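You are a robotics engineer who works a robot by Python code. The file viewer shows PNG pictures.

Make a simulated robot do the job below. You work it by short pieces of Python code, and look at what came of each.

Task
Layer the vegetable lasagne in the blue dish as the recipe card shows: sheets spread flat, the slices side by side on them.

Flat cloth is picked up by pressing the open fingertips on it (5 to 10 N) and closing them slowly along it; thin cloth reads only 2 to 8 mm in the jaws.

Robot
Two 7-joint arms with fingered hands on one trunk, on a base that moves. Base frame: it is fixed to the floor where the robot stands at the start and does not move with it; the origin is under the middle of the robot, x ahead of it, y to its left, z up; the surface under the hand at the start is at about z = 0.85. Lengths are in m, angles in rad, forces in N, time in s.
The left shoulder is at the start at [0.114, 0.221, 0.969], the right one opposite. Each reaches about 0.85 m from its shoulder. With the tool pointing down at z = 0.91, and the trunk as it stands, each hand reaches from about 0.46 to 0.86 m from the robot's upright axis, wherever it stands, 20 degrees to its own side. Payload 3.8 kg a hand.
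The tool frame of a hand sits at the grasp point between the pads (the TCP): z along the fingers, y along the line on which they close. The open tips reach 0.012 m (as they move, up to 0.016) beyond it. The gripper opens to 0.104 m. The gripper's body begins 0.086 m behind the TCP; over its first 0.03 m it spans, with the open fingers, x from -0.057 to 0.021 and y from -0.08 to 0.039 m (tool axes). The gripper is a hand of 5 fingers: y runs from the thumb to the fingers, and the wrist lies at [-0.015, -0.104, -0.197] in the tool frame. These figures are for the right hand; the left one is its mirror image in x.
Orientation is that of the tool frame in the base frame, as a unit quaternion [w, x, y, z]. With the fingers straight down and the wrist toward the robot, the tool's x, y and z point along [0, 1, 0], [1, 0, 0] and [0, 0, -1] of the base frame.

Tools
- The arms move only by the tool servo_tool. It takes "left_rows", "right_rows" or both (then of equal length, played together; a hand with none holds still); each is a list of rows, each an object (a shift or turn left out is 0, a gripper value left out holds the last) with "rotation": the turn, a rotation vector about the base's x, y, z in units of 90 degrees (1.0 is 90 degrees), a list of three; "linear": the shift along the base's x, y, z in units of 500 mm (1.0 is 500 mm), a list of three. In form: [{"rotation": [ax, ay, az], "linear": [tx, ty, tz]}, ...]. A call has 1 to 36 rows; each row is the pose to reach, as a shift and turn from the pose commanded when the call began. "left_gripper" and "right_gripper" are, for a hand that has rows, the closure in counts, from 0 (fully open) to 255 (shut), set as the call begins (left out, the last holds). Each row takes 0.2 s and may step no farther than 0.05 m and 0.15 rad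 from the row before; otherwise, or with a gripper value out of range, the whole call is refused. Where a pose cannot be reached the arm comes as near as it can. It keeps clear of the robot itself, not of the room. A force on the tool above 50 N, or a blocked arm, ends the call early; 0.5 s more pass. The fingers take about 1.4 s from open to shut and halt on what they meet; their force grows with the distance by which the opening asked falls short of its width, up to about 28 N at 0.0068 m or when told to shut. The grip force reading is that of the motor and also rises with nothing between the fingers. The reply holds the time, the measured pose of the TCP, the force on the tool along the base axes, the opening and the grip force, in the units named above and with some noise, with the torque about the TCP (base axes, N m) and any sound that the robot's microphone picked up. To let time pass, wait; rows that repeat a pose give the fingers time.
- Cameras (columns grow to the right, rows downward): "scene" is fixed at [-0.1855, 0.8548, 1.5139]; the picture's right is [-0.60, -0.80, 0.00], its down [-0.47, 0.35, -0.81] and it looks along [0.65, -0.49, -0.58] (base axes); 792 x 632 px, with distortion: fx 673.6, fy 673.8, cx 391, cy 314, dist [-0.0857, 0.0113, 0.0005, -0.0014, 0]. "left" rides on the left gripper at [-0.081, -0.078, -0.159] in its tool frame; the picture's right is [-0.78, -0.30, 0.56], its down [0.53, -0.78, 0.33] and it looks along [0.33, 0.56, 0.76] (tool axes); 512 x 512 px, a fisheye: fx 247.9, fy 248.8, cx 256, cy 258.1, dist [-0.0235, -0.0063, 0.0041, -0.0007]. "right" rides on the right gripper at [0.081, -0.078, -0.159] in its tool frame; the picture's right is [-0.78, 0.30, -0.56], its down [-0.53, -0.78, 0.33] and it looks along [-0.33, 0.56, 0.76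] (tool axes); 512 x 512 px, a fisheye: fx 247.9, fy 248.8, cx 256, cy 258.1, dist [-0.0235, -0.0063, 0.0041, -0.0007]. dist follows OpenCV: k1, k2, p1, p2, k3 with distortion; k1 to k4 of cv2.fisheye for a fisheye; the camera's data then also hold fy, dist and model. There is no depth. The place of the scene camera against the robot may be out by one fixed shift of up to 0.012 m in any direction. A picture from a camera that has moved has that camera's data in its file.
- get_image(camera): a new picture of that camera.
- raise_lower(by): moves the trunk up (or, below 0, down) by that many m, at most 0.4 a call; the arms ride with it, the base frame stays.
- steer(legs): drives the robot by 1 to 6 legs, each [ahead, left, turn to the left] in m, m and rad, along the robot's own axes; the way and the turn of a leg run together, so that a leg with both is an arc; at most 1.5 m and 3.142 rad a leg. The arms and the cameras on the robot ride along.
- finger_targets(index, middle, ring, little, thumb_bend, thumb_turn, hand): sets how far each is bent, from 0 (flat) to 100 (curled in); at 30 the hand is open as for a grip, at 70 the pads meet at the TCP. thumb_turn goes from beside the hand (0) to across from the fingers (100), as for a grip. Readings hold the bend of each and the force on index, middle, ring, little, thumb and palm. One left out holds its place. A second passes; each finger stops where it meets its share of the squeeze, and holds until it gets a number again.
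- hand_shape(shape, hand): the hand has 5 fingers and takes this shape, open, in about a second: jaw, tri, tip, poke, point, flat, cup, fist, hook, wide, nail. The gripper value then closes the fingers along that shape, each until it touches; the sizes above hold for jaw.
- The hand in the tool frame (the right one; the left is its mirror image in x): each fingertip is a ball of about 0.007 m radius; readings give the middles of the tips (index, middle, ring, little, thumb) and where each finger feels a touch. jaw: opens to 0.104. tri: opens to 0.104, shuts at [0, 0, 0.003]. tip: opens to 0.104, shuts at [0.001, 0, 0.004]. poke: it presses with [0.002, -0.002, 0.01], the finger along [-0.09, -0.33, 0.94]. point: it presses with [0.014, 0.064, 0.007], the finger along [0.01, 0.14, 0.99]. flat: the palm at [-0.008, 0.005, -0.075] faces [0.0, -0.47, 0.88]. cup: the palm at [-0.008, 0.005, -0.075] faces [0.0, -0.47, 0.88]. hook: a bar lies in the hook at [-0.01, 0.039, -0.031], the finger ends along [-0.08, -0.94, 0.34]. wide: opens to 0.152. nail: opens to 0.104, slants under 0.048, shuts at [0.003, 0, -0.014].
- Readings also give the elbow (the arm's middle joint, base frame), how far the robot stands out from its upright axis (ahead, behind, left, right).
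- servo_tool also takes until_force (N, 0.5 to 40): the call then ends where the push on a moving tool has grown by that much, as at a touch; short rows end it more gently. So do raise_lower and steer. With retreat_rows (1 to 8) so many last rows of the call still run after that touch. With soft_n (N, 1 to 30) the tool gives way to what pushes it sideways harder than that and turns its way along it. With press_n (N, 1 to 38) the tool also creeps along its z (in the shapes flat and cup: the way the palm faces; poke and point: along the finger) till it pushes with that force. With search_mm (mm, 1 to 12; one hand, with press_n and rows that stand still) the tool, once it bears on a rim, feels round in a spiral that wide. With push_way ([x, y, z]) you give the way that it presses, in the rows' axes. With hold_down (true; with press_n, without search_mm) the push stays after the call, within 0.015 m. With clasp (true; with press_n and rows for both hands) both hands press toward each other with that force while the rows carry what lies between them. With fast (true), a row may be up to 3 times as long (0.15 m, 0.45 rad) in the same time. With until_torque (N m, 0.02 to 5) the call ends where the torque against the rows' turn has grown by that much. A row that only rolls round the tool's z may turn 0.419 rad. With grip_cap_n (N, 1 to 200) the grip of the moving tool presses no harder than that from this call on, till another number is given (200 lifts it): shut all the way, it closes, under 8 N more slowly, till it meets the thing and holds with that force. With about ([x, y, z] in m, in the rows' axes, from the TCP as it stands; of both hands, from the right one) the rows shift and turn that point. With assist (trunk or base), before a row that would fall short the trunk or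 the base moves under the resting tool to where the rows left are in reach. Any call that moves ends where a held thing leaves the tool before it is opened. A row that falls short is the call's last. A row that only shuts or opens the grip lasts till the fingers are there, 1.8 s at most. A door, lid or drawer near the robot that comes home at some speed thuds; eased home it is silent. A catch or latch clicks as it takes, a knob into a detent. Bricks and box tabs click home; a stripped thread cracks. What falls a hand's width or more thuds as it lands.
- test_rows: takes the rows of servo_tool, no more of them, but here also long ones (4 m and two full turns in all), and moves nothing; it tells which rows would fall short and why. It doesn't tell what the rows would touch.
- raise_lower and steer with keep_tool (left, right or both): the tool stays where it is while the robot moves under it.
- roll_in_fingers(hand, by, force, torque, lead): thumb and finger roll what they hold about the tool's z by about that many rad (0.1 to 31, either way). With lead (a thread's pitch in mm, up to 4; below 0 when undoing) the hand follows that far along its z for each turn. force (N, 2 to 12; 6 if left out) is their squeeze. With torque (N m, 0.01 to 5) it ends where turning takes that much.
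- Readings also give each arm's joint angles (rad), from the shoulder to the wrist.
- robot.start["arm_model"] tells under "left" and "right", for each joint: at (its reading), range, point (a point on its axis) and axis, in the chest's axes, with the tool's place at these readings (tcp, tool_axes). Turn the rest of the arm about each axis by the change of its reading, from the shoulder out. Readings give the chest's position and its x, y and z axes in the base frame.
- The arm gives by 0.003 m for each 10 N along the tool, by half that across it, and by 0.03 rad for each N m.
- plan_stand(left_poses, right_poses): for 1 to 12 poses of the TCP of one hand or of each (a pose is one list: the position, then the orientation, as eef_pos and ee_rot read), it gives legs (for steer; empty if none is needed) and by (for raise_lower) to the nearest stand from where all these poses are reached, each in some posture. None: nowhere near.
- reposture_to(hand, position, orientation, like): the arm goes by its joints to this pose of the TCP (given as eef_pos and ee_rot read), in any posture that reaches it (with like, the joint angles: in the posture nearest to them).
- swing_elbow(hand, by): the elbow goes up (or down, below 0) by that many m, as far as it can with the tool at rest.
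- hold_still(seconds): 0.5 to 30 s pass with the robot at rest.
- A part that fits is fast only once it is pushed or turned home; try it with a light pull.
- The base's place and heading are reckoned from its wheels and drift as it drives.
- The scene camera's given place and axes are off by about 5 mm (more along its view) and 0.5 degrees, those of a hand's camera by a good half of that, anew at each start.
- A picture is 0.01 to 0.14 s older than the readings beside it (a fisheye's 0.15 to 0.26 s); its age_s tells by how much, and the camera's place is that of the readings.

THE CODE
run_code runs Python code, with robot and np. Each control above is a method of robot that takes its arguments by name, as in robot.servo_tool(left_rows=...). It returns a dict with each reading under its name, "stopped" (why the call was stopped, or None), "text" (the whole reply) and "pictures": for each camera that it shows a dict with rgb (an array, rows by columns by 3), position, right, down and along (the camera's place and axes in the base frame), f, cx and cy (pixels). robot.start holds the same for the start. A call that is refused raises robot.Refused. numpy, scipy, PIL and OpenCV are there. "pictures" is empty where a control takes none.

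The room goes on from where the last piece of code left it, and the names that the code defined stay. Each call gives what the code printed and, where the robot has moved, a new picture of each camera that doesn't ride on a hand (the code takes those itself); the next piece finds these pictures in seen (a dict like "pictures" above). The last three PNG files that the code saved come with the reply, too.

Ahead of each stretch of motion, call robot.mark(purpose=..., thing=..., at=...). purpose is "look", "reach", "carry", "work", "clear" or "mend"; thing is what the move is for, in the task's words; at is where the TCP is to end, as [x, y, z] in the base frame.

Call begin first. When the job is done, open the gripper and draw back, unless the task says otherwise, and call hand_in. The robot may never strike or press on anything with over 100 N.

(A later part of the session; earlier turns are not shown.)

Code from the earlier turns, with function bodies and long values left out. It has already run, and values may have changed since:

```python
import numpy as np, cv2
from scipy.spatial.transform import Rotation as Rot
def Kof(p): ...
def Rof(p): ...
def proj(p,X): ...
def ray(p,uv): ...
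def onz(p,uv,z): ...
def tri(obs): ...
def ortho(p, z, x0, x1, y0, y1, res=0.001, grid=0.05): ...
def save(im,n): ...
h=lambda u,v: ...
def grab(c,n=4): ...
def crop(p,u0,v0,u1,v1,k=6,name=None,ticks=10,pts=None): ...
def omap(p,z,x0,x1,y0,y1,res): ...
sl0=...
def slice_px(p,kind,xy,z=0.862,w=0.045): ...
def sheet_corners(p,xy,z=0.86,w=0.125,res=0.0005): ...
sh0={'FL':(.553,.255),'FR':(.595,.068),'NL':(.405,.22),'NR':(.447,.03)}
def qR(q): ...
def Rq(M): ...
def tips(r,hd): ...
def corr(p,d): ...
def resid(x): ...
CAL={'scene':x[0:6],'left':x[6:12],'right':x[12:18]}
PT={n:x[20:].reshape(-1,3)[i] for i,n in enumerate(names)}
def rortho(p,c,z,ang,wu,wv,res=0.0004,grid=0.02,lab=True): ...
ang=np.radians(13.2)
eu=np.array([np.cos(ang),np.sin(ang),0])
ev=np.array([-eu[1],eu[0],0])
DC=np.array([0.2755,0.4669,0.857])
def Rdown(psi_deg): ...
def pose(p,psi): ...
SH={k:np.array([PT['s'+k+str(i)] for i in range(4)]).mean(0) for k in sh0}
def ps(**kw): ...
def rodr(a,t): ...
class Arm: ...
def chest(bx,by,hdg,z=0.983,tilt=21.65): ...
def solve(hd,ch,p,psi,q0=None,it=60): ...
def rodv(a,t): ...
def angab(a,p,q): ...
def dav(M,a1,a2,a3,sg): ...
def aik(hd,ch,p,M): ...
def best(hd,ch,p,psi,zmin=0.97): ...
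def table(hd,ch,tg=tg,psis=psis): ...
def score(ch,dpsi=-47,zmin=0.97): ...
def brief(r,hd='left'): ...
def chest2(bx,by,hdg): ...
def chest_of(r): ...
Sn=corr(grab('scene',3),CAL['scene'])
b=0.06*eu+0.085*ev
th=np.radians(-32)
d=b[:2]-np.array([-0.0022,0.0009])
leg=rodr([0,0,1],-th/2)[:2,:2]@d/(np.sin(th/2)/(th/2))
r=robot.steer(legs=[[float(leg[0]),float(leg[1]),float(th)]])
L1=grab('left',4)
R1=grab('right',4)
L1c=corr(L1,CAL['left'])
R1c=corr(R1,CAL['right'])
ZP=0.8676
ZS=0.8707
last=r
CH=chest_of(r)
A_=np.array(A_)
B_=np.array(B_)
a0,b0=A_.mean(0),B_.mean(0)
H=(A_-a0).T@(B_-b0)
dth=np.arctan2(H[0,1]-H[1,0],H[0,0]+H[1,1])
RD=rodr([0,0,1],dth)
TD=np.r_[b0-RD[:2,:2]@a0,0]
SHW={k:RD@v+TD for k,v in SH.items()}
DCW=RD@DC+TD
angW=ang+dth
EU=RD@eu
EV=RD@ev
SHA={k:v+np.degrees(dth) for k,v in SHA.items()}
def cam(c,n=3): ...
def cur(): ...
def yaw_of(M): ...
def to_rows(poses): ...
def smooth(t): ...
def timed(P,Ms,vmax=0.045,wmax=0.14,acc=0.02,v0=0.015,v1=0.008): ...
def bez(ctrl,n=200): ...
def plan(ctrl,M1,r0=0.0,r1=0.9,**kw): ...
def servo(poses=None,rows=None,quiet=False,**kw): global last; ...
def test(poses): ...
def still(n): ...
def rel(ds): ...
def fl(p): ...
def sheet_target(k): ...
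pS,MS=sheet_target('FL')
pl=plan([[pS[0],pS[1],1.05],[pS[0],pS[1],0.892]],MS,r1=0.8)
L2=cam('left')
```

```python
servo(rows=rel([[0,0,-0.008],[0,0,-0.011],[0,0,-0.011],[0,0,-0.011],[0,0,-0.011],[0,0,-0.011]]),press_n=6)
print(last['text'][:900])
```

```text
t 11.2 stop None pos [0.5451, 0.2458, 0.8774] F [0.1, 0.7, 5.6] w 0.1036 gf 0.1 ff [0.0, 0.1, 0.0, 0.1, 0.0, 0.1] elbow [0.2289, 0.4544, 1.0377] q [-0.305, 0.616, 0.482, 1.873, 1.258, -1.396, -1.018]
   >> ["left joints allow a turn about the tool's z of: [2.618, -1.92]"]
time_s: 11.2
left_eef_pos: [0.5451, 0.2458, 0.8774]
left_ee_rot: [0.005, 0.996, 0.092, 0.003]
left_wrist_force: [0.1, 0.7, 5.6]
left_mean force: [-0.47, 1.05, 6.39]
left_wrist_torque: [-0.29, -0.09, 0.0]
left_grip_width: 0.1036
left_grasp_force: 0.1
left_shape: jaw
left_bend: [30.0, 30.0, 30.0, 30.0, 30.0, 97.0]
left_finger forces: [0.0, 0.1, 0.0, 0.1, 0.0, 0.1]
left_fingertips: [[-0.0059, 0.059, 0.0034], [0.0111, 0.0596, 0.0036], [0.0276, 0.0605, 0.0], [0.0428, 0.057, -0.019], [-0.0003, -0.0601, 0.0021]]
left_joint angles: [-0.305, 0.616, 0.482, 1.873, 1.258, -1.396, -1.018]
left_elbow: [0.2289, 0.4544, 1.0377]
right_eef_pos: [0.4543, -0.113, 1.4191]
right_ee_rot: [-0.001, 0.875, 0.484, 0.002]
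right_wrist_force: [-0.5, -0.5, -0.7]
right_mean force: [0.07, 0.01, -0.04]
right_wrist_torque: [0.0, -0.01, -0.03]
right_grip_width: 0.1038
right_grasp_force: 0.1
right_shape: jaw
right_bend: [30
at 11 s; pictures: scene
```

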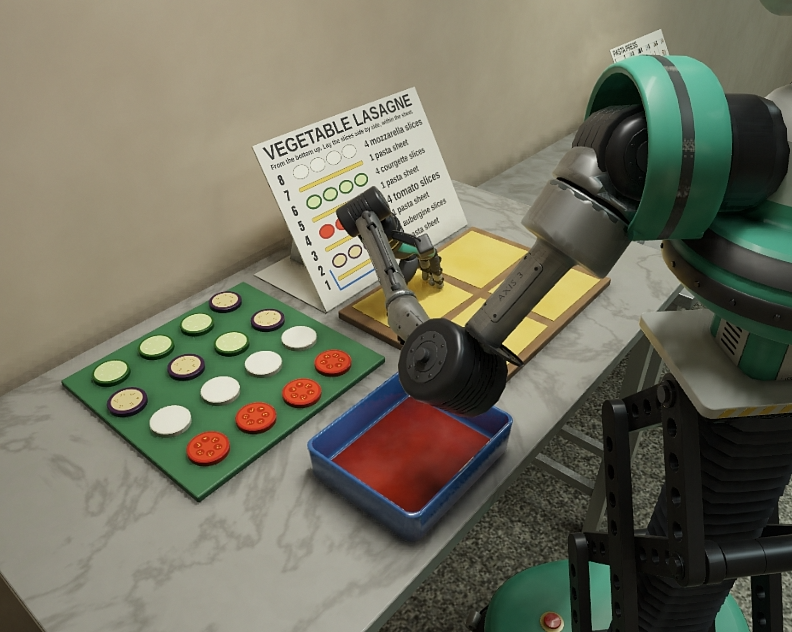

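```python
def cop(r=None):
    r=r or last; F=np.array(r.get('left_mean force',r['left_wrist_force'])); F=np.array(r['left_wrist_force']); T=np.array(r['left_wrist_torque']); M=qR(r['left_ee_rot'])
    Ft=M.T@F; Tt=M.T@T
    print('   F tool',Ft.round(1),'T tool',Tt.round(2),'cop y %.3f x %.3f'%(Tt[0]/Ft[2],-Tt[1]/Ft[2]) if abs(Ft[2])>0.8 else '','tilt',(M[2,:2]).round(3),'tips',r['left_fingertips'],'tipz',(tips(r,'left')[:,2]-0.007).round(4))
def rot_rows(rv,n,d=(0,0,0)): return [{'linear':[float(v)/0.5 for v in d],'rotation':[float(v)/(np.pi/2) for v in rv]} for i in range(n)]
def look(name='a.png',c=None,z=None,wu=0.13,wv=0.15):
    p=cam('left',2); im=cv2.resize(p['rgb'],None,fx=1.75,fy=1.75,interpolation=cv2.INTER_CUBIC)
    if c is not None:
        o=rortho(p,c,z,angW,wu,wv); pad=np.zeros((im.shape[0],o.shape[1],3),np.uint8); pad[:o.shape[0]]=o[:im.shape[0]]; im=np.hstack([im,pad])
    save(im,name); return p
cop()
robot.mark(purpose='work',thing='pasta sheet',at=fl(cur()[0]))
servo(rows=rot_rows(-0.016*MS[:,0],2),press_n=7); cop()
servo(rows=still(3),press_n=7,left_gripper=70,grip_cap_n=7); cop()
look('a.png',SHW['FL'],0.866);
```

```text
F tool [ 0.3 -0.6 -5.6] T tool [-0.3   0.04 -0.  ] cop y 0.054 x 0.006 tilt [0.005 0.011] tips [[-0.0059, 0.059, 0.0034], [0.0111, 0.0596, 0.0036], [0.0276, 0.0605, 0.0], [0.0428, 0.057, -0.019], [-0.0003, -0.0601, 0.0021]] tipz [0.8676 0.8675 0.8712 0.8902 0.8677]
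t 12.0 stop None pos [0.5451, 0.2456, 0.8774] F [0.0, 0.1, 4.1] w 0.0991 gf 0.0 ff [0.1, 0.1, 0.0, 0.1, 0.0, 0.0] elbow [0.2298, 0.4533, 1.0365] q [-0.305, 0.611, 0.489, 1.868, 1.271, -1.395, -1.028]
   >> ["left joints allow a turn about the tool's z of: [2.618, -1.92]"]
   F tool [ 0.  -0.  -4.1] T tool [-0.07  0.03  0.  ] cop y 0.016 x 0.007 tilt [0.004 0.022] tips [[-0.0059, 0.059, 0.0034], [0.0111, 0.0596, 0.0036], [0.0276, 0.0605, 0.0], [0.0428, 0.057, -0.019], [0.0003, -0.0598, 0.0009]] tipz [0.8683 0.8682 0.8719 0.8908 0.8682]
t 13.2 stop None pos [0.5447, 0.2461, 0.8778] F [0.3, 2.2, 8.2] w 0.0815 gf 7.0 ff [0.0, 0.1, 0.0, 0.0, 0.0, 0.0] elbow [0.227, 0.4539, 1.0334] q [-0.305, 0.613, 0.487, 1.869, 1.267, -1.396, -1.023]
   >> ["left joints allow a turn about the tool's z of: [2.618, -1.92]"]
   F tool [ 0.7 -2.  -8.2] T tool [ 0.2  -0.    0.01] cop y -0.025 x -0.000 tilt [0.002 0.016] tips [[-0.0055, 0.0443, 0.0038], [0.0108, 0.0501, 0.0038], [0.0272, 0.0428, -0.0007], [0.0426, 0.0442, -0.0128], [0.0014, -0.0502, 0.0026]] tipz [0.8677 0.8678 0.8723 0.8844 0.8674]
at 13 s; pictures: scene, a.png
```

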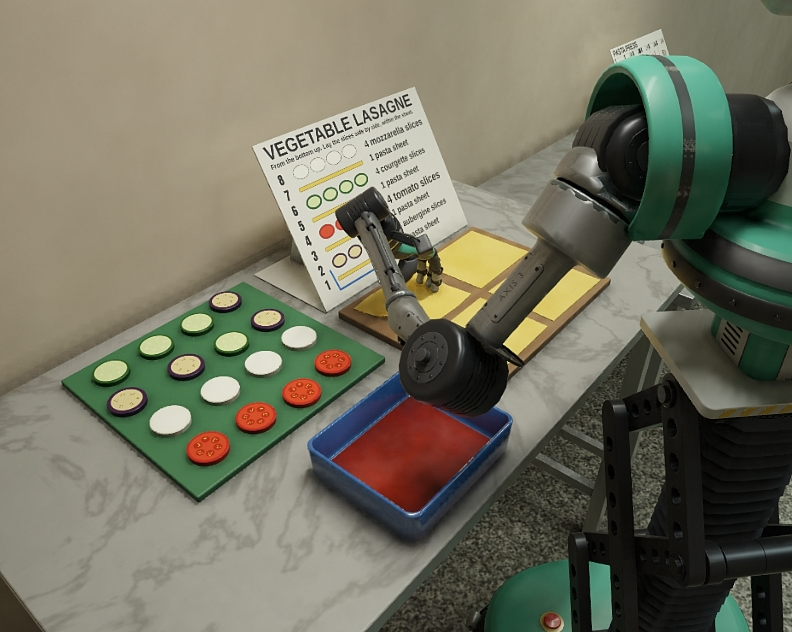

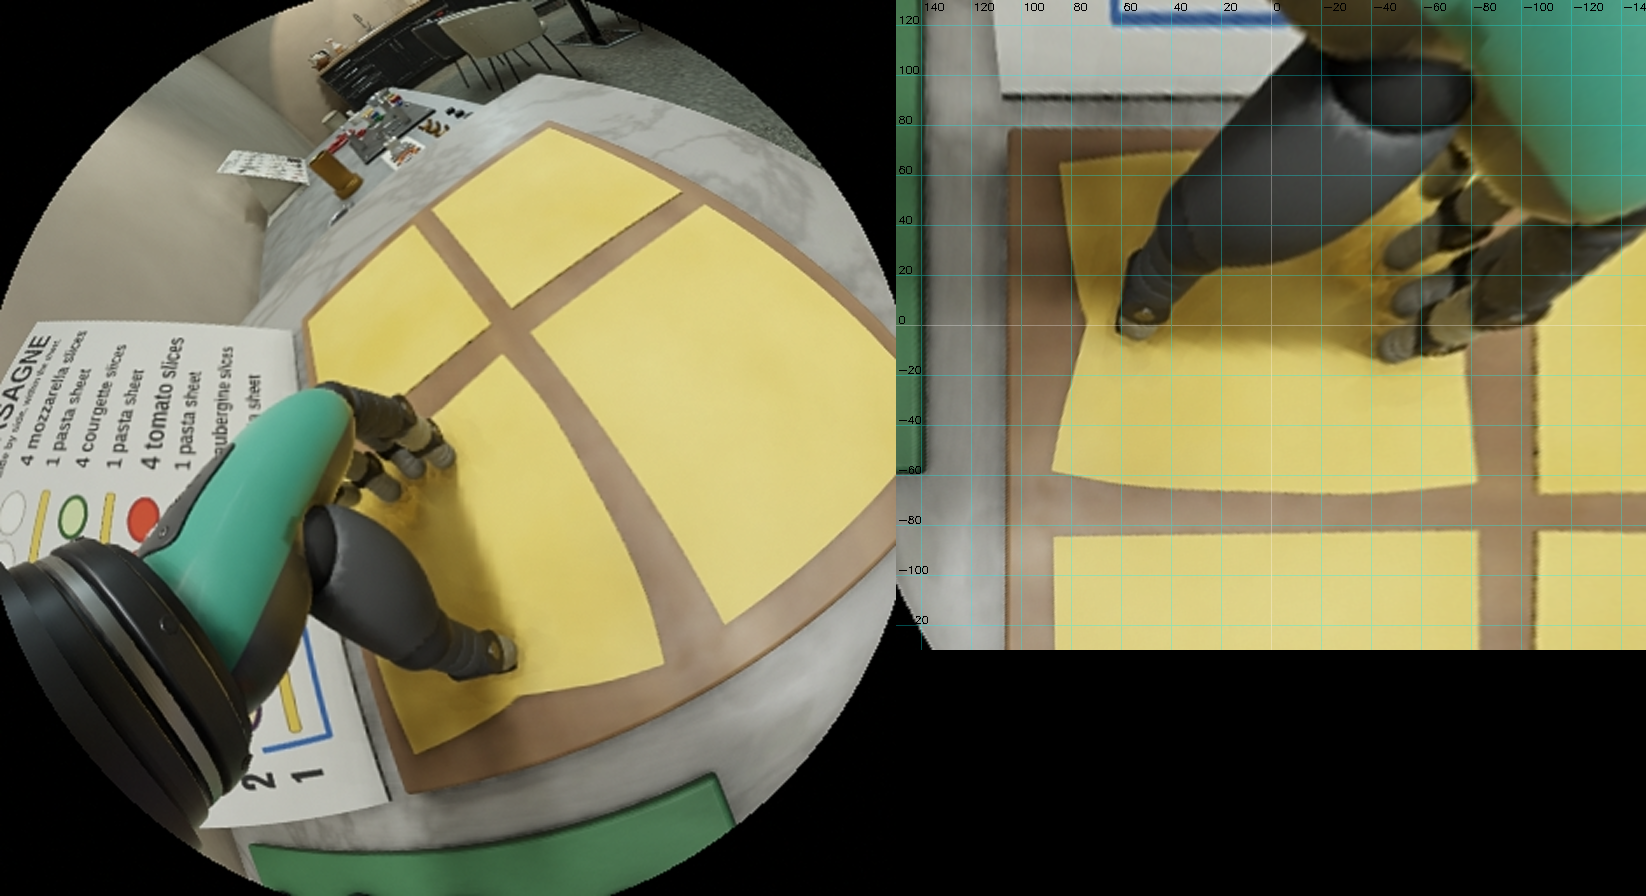

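```python
servo(rows=still(4),press_n=6,left_gripper=160,grip_cap_n=12); cop()
look('a.png',SHW['FL'],0.866);
```

```text
t 15.2 stop None pos [0.5451, 0.2455, 0.8776] F [0.0, -2.0, 3.3] w 0.0305 gf 3.4 ff [0.0, 0.0, 0.0, 0.0, 0.1, 0.0] elbow [0.2274, 0.4557, 1.036] q [-0.305, 0.613, 0.487, 1.868, 1.272, -1.396, -1.025]
   >> ["left joints allow a turn about the tool's z of: [2.618, -1.92]"]
   F tool [-0.4  2.  -3.3] T tool [-0.1  0.   0. ] cop y 0.031 x 0.000 tilt [-0.     0.022] tips [[-0.006, 0.0188, 0.0029], [0.011, 0.0249, 0.0024], [0.0274, 0.0189, 0.0001], [0.043, 0.0213, -0.0123], [-0.0009, -0.0134, 0.0011]] tipz [0.8681 0.8688 0.8709 0.8834 0.8692]
at 15 s; pictures: scene, a.png
```

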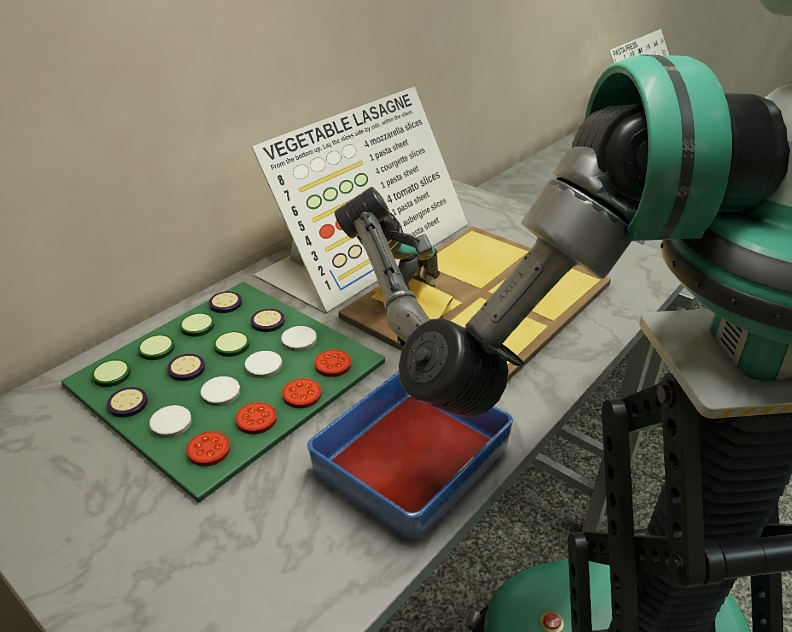

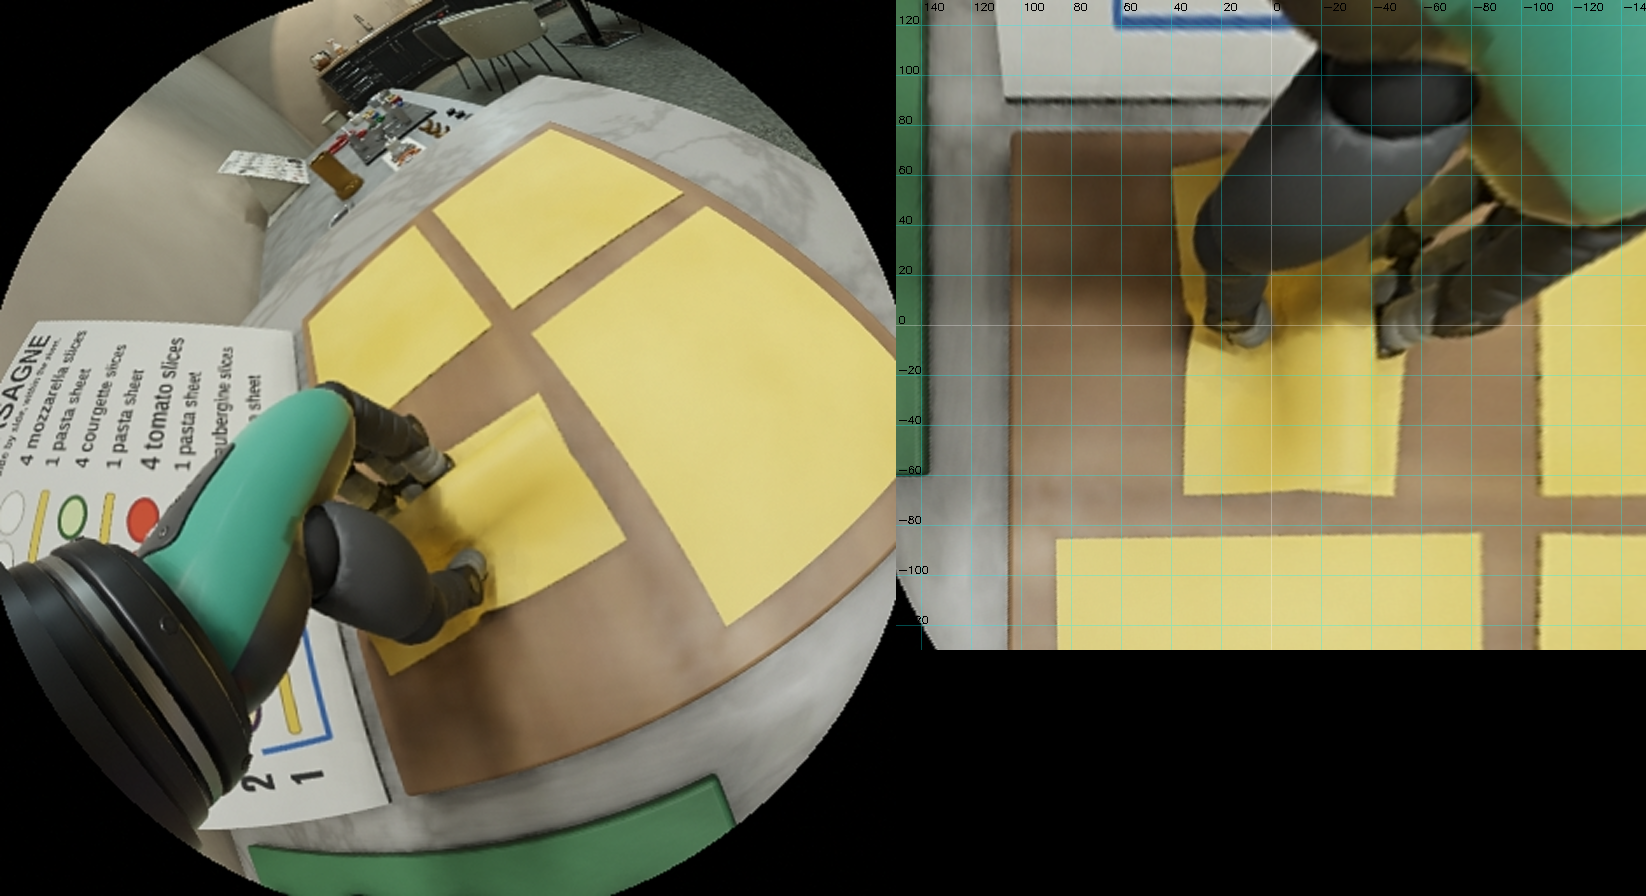

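```python
servo(rows=still(4),press_n=5,left_gripper=255,grip_cap_n=12); cop()
look('a.png',SHW['FL'],0.866)
pD=DCW.copy(); MD=Rdown(np.degrees(angW)-90)
robot.mark(purpose='carry',thing='pasta sheet',at=fl([pD[0],pD[1],0.87]))
p0,M0=cur()
servo(plan([p0+[0,0,0.05]],MS,vmax=0.02,v0=0.008)); cop()
look('b.png',SHW['FL'],0.866);
```

```text
t 17.3 stop None pos [0.5448, 0.2451, 0.8773] F [0.2, -1.0, 6.3] w 0.0115 gf 12.1 ff [0.1, 0.0, 0.0, 0.0, 0.0, 0.0] elbow [0.2274, 0.4557, 1.036] q [-0.304, 0.613, 0.489, 1.866, 1.272, -1.396, -1.025]
   >> ["left joints allow a turn about the tool's z of: [2.618, -1.92]"]
   F tool [ 0.   1.2 -6.3] T tool [-0.06 -0.01 -0.  ] cop y 0.009 x -0.002 tilt [-0.     0.022] tips [[-0.0059, 0.0091, 0.0031], [0.0116, 0.011, 0.002], [0.0276, 0.0077, -0.0001], [0.0433, 0.0105, -0.0121], [-0.001, -0.0062, 0.0004]] tipz [0.8674 0.8685 0.8706 0.8826 0.8698]
t 18.7 stop None pos [0.5463, 0.2478, 0.926] F [0.0, -1.2, -0.6] w 0.0057 gf 12.2 ff [0.0, 0.1, 0.1, 0.0, 0.0, 0.0] elbow [0.2411, 0.4609, 1.0472] q [-0.291, 0.672, 0.536, 1.955, 1.297, -1.484, -0.911]
   >> ["left joints allow a turn about the tool's z of: [2.618, -2.967]"]
   F tool [-0.2  1.2  0.6] T tool [ 0.02  0.   -0.01]  tilt [ 0.001 -0.006] tips [[-0.0072, 0.0092, 0.0033], [0.0094, 0.0084, 0.0024], [0.0266, 0.0045, -0.0004], [0.0439, 0.0068, -0.0125], [-0.0026, -0.0064, 0.0011]] tipz [0.9156 0.9166 0.9194 0.9315 0.9179]
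at 19 s; pictures: scene, a.png, b.png
```

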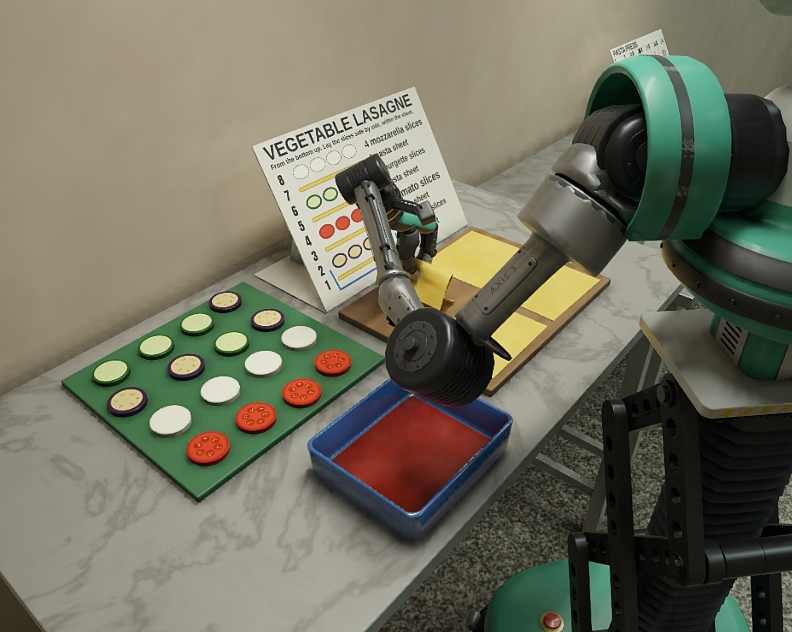

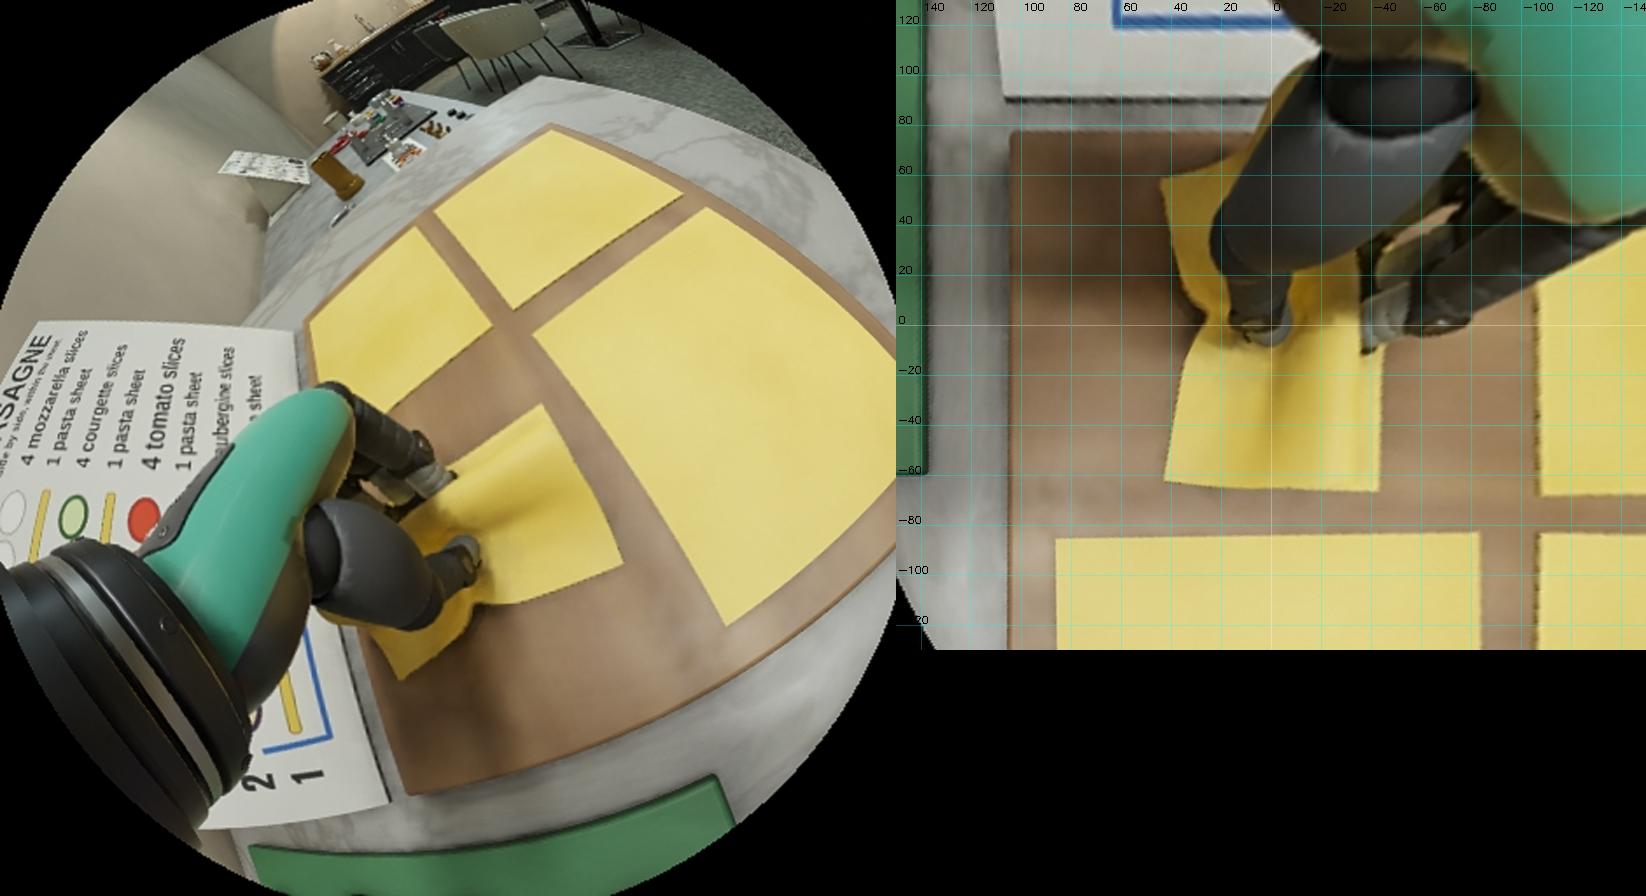

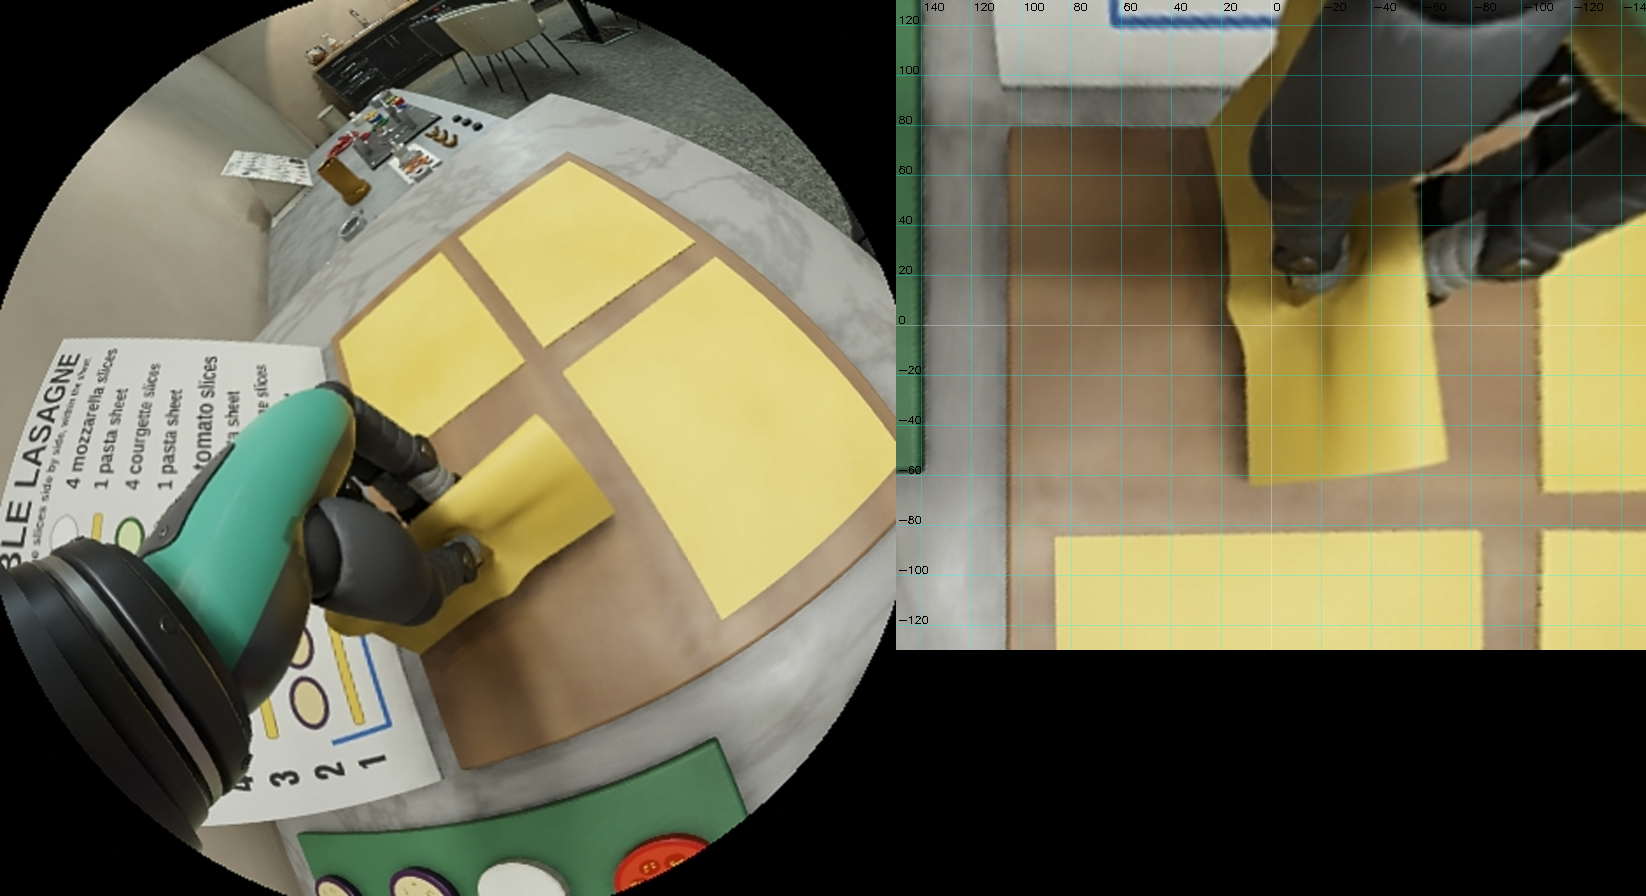

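```python
S3=cam('scene',4); L3=cam('left',4)
a=crop(S3,370,220,480,340,7); b=crop(L3,170,220,370,388,5); save(np.hstack([a,b]),'a.png')
```

```text
at 19 s; pictures: a.png
```

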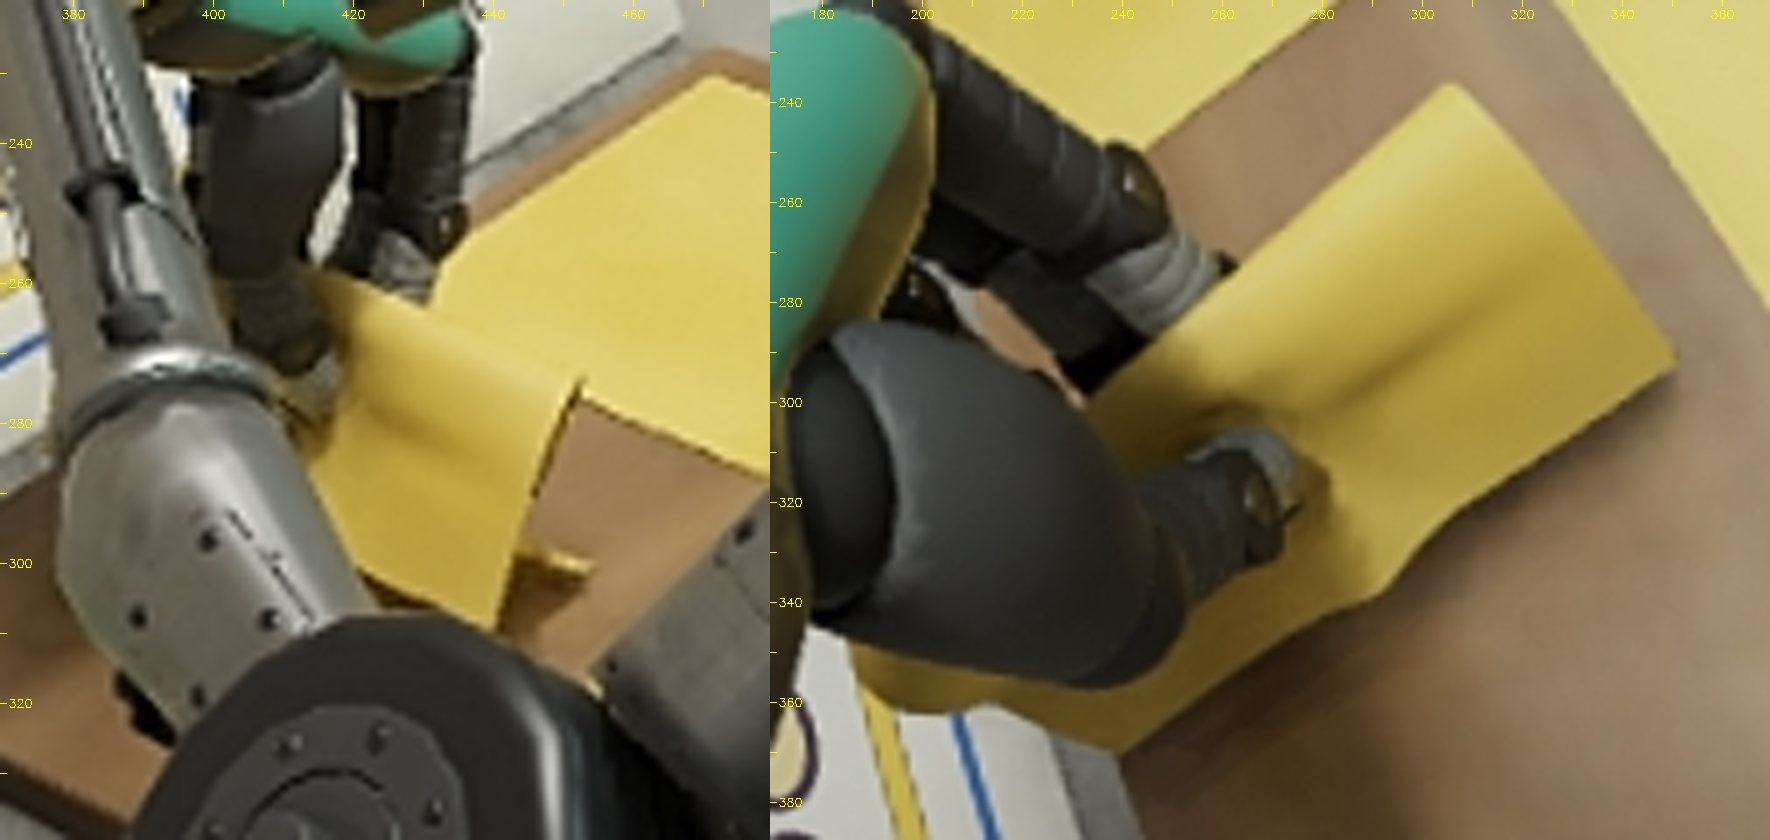

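```python
p0,M0=cur()
X,e=tri([(S3,(440,309.5)),(L3,(351,292))]); print('thumb corner',M0.T@(X-p0),e)
X2,e=tri([(S3,(452.5,274)),(L3,(306,236))]); print('ridge',M0.T@(X2-p0),e)
rr=ray(S3,(454,301))[0]; n=M0[:,0]; t=((X-S3['position'])@n)/(rr@n); print('finger corner',M0.T@(S3['position']+t*rr-p0))
rr=ray(L3,(240,370))[0]; t=(X[2]-L3['position'][2])/rr[2]; print('far thumb corner',M0.T@(L3['position']+t*rr-p0))
# dish in the scene picture, full view
Sd=Sn.copy(); Sd['position']=RD@Sn['position']+TD
for k in ['right','down','along']: Sd[k]=RD@Sn[k]
save(np.hstack([rortho(Sd,DCW,0.903,angW,0.11,0.13),rortho(Sd,DCW,0.857,angW,0.11,0.13)]),'a.png')
```

```text
thumb corner [-0.0644128  -0.00970973  0.04110929] [0.0009 0.0009]
ridge [-0.05902281  0.02784431 -0.00820612] [0.0003 0.0003]
finger corner [-0.0644128   0.02917641  0.04353065]
far thumb corner [ 0.06426298 -0.02798939  0.04128948]
at 19 s; pictures: a.png
```

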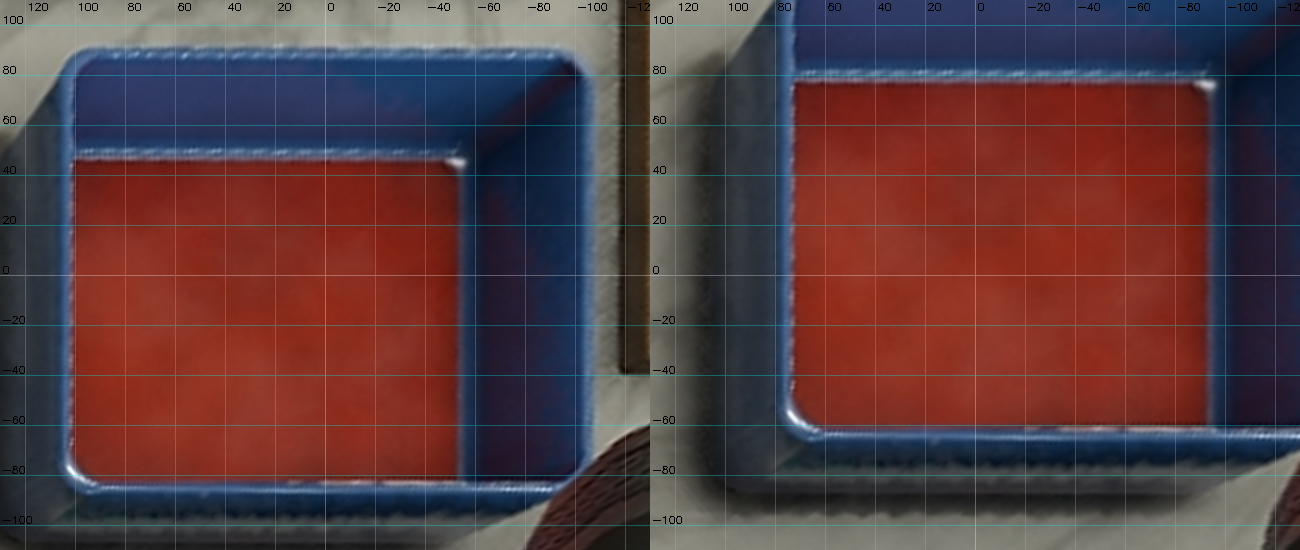

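```python
DCW=DCW+0.001*EU
MD=Rdown(np.degrees(angW)-90-3); pD=DCW.copy()
p0,M0=cur()
pl=plan([[p0[0]-0.03,p0[1]+0.02,0.98],[pD[0]+0.03,pD[1]-0.025,1.0],[pD[0],pD[1],1.0],[pD[0],pD[1],0.97],[pD[0],pD[1],0.903]],MD,vmax=0.035,acc=0.01,v0=0.01,v1=0.006)
for p,M in pl: print((np.array([(p-DCW)@EU,(p-DCW)@EV,p[2]])).round(3),end=' ')
test(pl)
servo(pl); cop()
look('a.png',DCW,0.857);
```

```text
[ 0.207 -0.264  0.936] [ 0.194 -0.248  0.947] [ 0.176 -0.225  0.958] [ 0.156 -0.2    0.966] [ 0.135 -0.174  0.973] [ 0.115 -0.148  0.978] [ 0.095 -0.122  0.983] [ 0.074 -0.096  0.986] [ 0.054 -0.07   0.987] [ 0.034 -0.044  0.986] [ 0.015 -0.02   0.979] [ 0.004 -0.005  0.961] [ 0.001 -0.001  0.941] [ 0.    -0.     0.924] [ 0.    -0.     0.911] [0.    0.    0.903] 16 every row is in reach
left fingertips at the last pose, as now bent (base frame): [[0.271, 0.454, 0.899], [0.288, 0.457, 0.9], [0.304, 0.465, 0.903], [0.32, 0.465, 0.915], [0.274, 0.47, 0.902]]
t 22.7 stop None pos [0.2763, 0.4637, 0.9021] F [0.0, -0.6, -0.3] w 0.0045 gf 11.7 ff [0.0, 0.0, 0.0, 0.0, 0.0, 0.0] elbow [-0.0214, 0.4212, 1.1059] q [-1.004, -0.026, 1.25, 2.136, 1.592, -1.724, -1.733]
   >> ["left joints allow a turn about the tool's z of: [1.396, -0.524]"]
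   F tool [-0.1  0.6  0.3] T tool [ 0.02  0.01 -0.03]  tilt [0.002 0.   ] tips [[-0.0072, 0.0092, 0.0033], [0.0108, 0.0087, 0.0023], [0.0266, 0.0045, -0.0004], [0.0439, 0.0068, -0.0125], [-0.0026, -0.0064, 0.0011]] tipz [0.8918 0.8928 0.8956 0.9077 0.894 ]
at 23 s; pictures: scene, a.png
```

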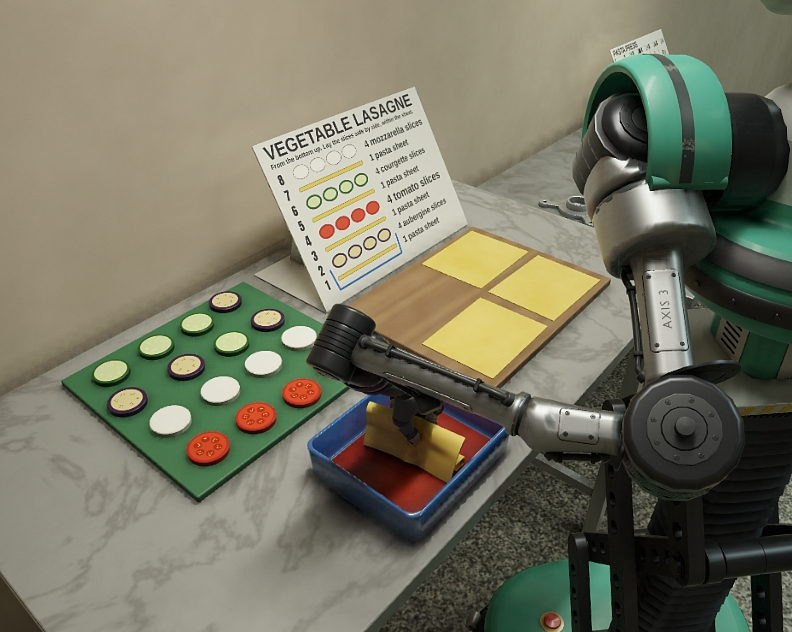

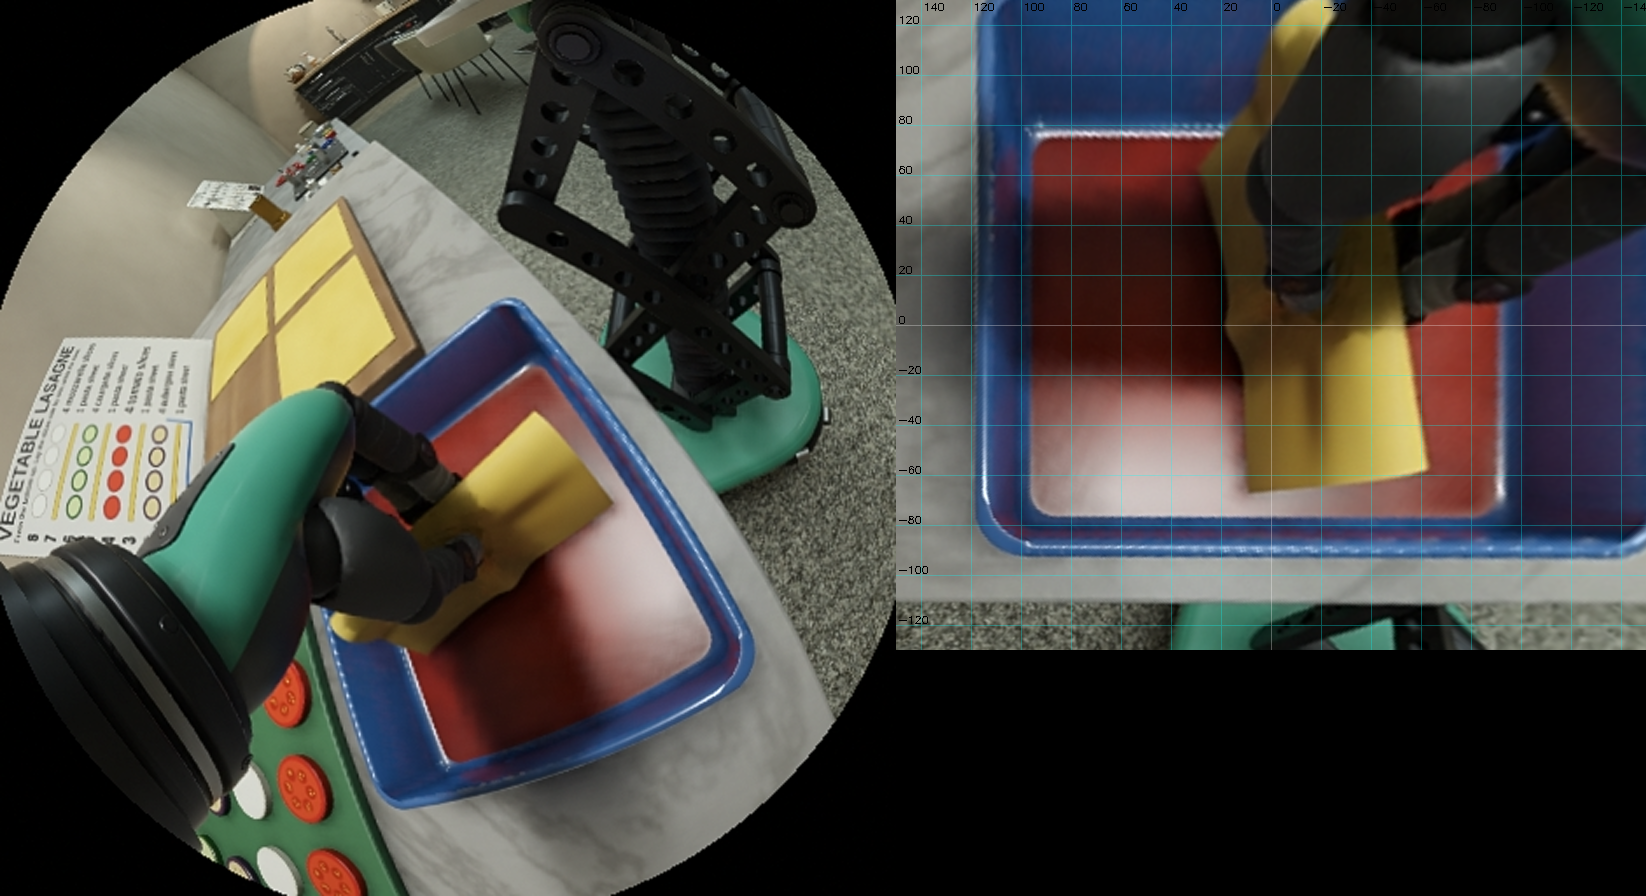

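```python
DCW=DCW+0.002*EV
def dview(name='a.png',z=0.857):
    p=cam('left',2); q=cam('scene',2)
    a=crop(q,300,350,520,550,3,ticks=0); b=rortho(p,DCW,z,angW,0.12,0.13)[:600]; c=cv2.resize(p['rgb'][130:490,130:490],(600,600),interpolation=cv2.INTER_CUBIC)
    im=np.hstack([a,c,b])
    if name: save(im,name)
    return p,q,im
MD2=Rdown(np.degrees(angW)-90-5)
servo(plan([[DCW[0],DCW[1],0.887]],MD2,vmax=0.006,v0=0.006,v1=0.005)); cop()
dview('a.png');
```

```text
t 24.5 stop None pos [0.2785, 0.4664, 0.8861] F [0.4, -0.1, -0.3] w 0.0045 gf 11.7 ff [0.0, 0.0, 0.0, 0.0, 0.0, 0.0] elbow [-0.0176, 0.4243, 1.1045] q [-0.99, -0.005, 1.215, 2.091, 1.564, -1.717, -1.777]
   >> ["left joints allow a turn about the tool's z of: [1.571, -0.698]"]
   F tool [0.4 0.2 0.3] T tool [-0.01  0.01 -0.  ]  tilt [0.002 0.002] tips [[-0.0072, 0.0092, 0.0033], [0.0108, 0.0087, 0.0023], [0.0266, 0.0045, -0.0004], [0.0439, 0.0068, -0.0125], [-0.0026, -0.0064, 0.0011]] tipz [0.8758 0.8768 0.8796 0.8917 0.878 ]
at 24 s; pictures: scene, a.png
```

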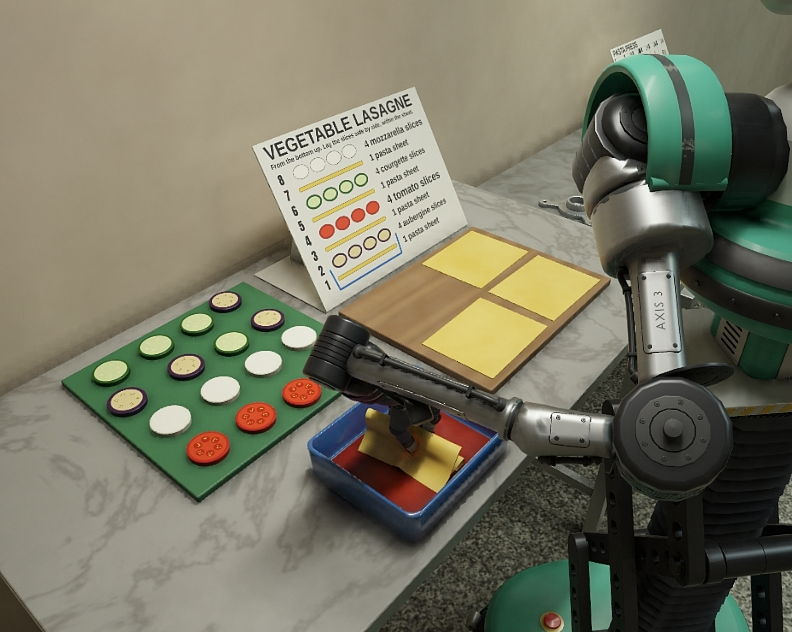

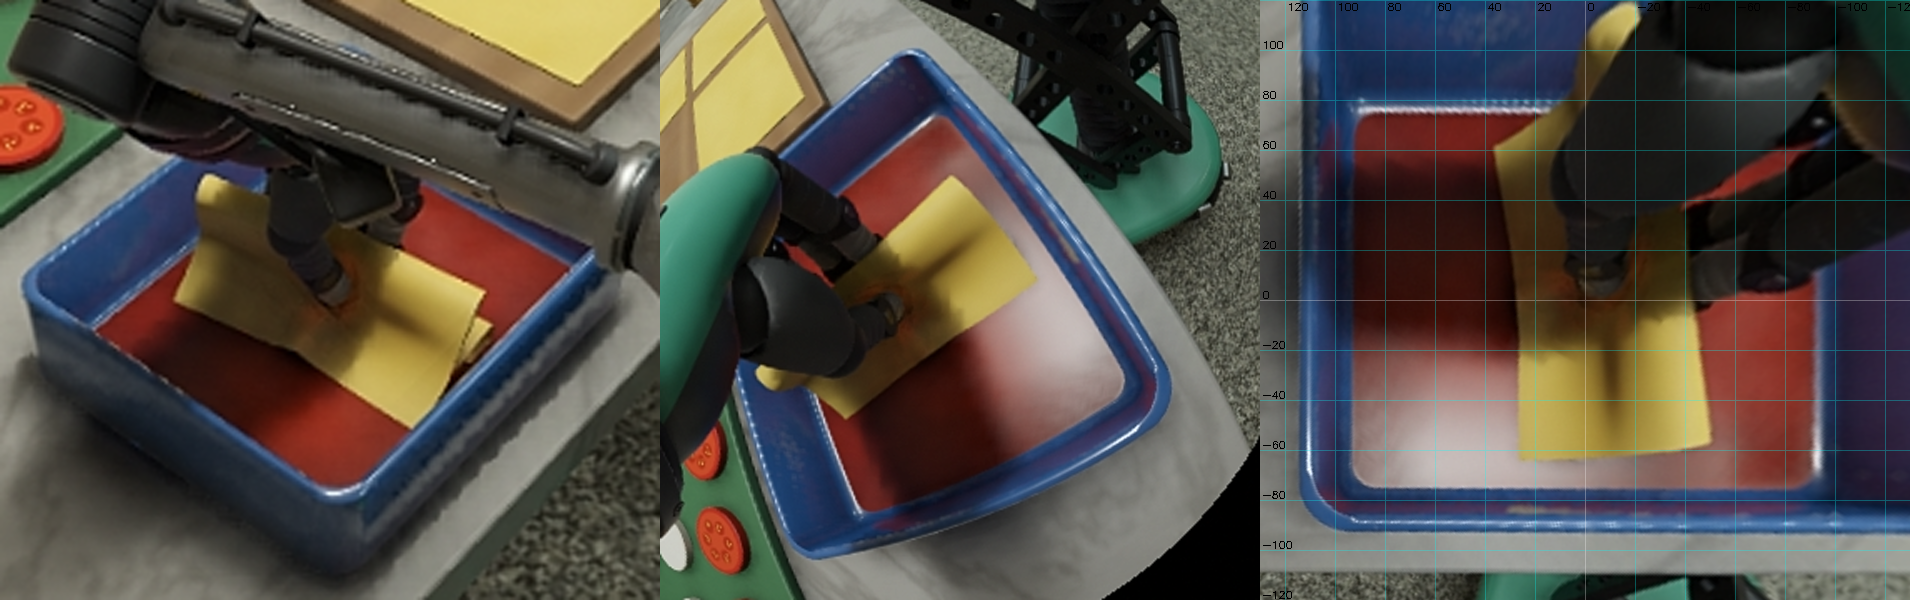

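```python
S4=cam('scene',8); L4=cam('left',4)
p0,M0=cur()
pts=proj(S4,[DCW+EU*u+EV*v for u in (-0.065,) for v in (0.03,0.0,-0.03,-0.06)])
a=crop(S4,420,425,490,500,12,pts=pts); b=crop(S4,345,395,420,470,12); save(np.hstack([a,b]),'a.png')
print(pts)
```

```text
[[436.24662724 496.37952733]
 [450.62171144 481.8855654 ]
 [464.37942772 467.97937894]
 [477.55310666 454.63162226]]
at 24 s; pictures: a.png
```

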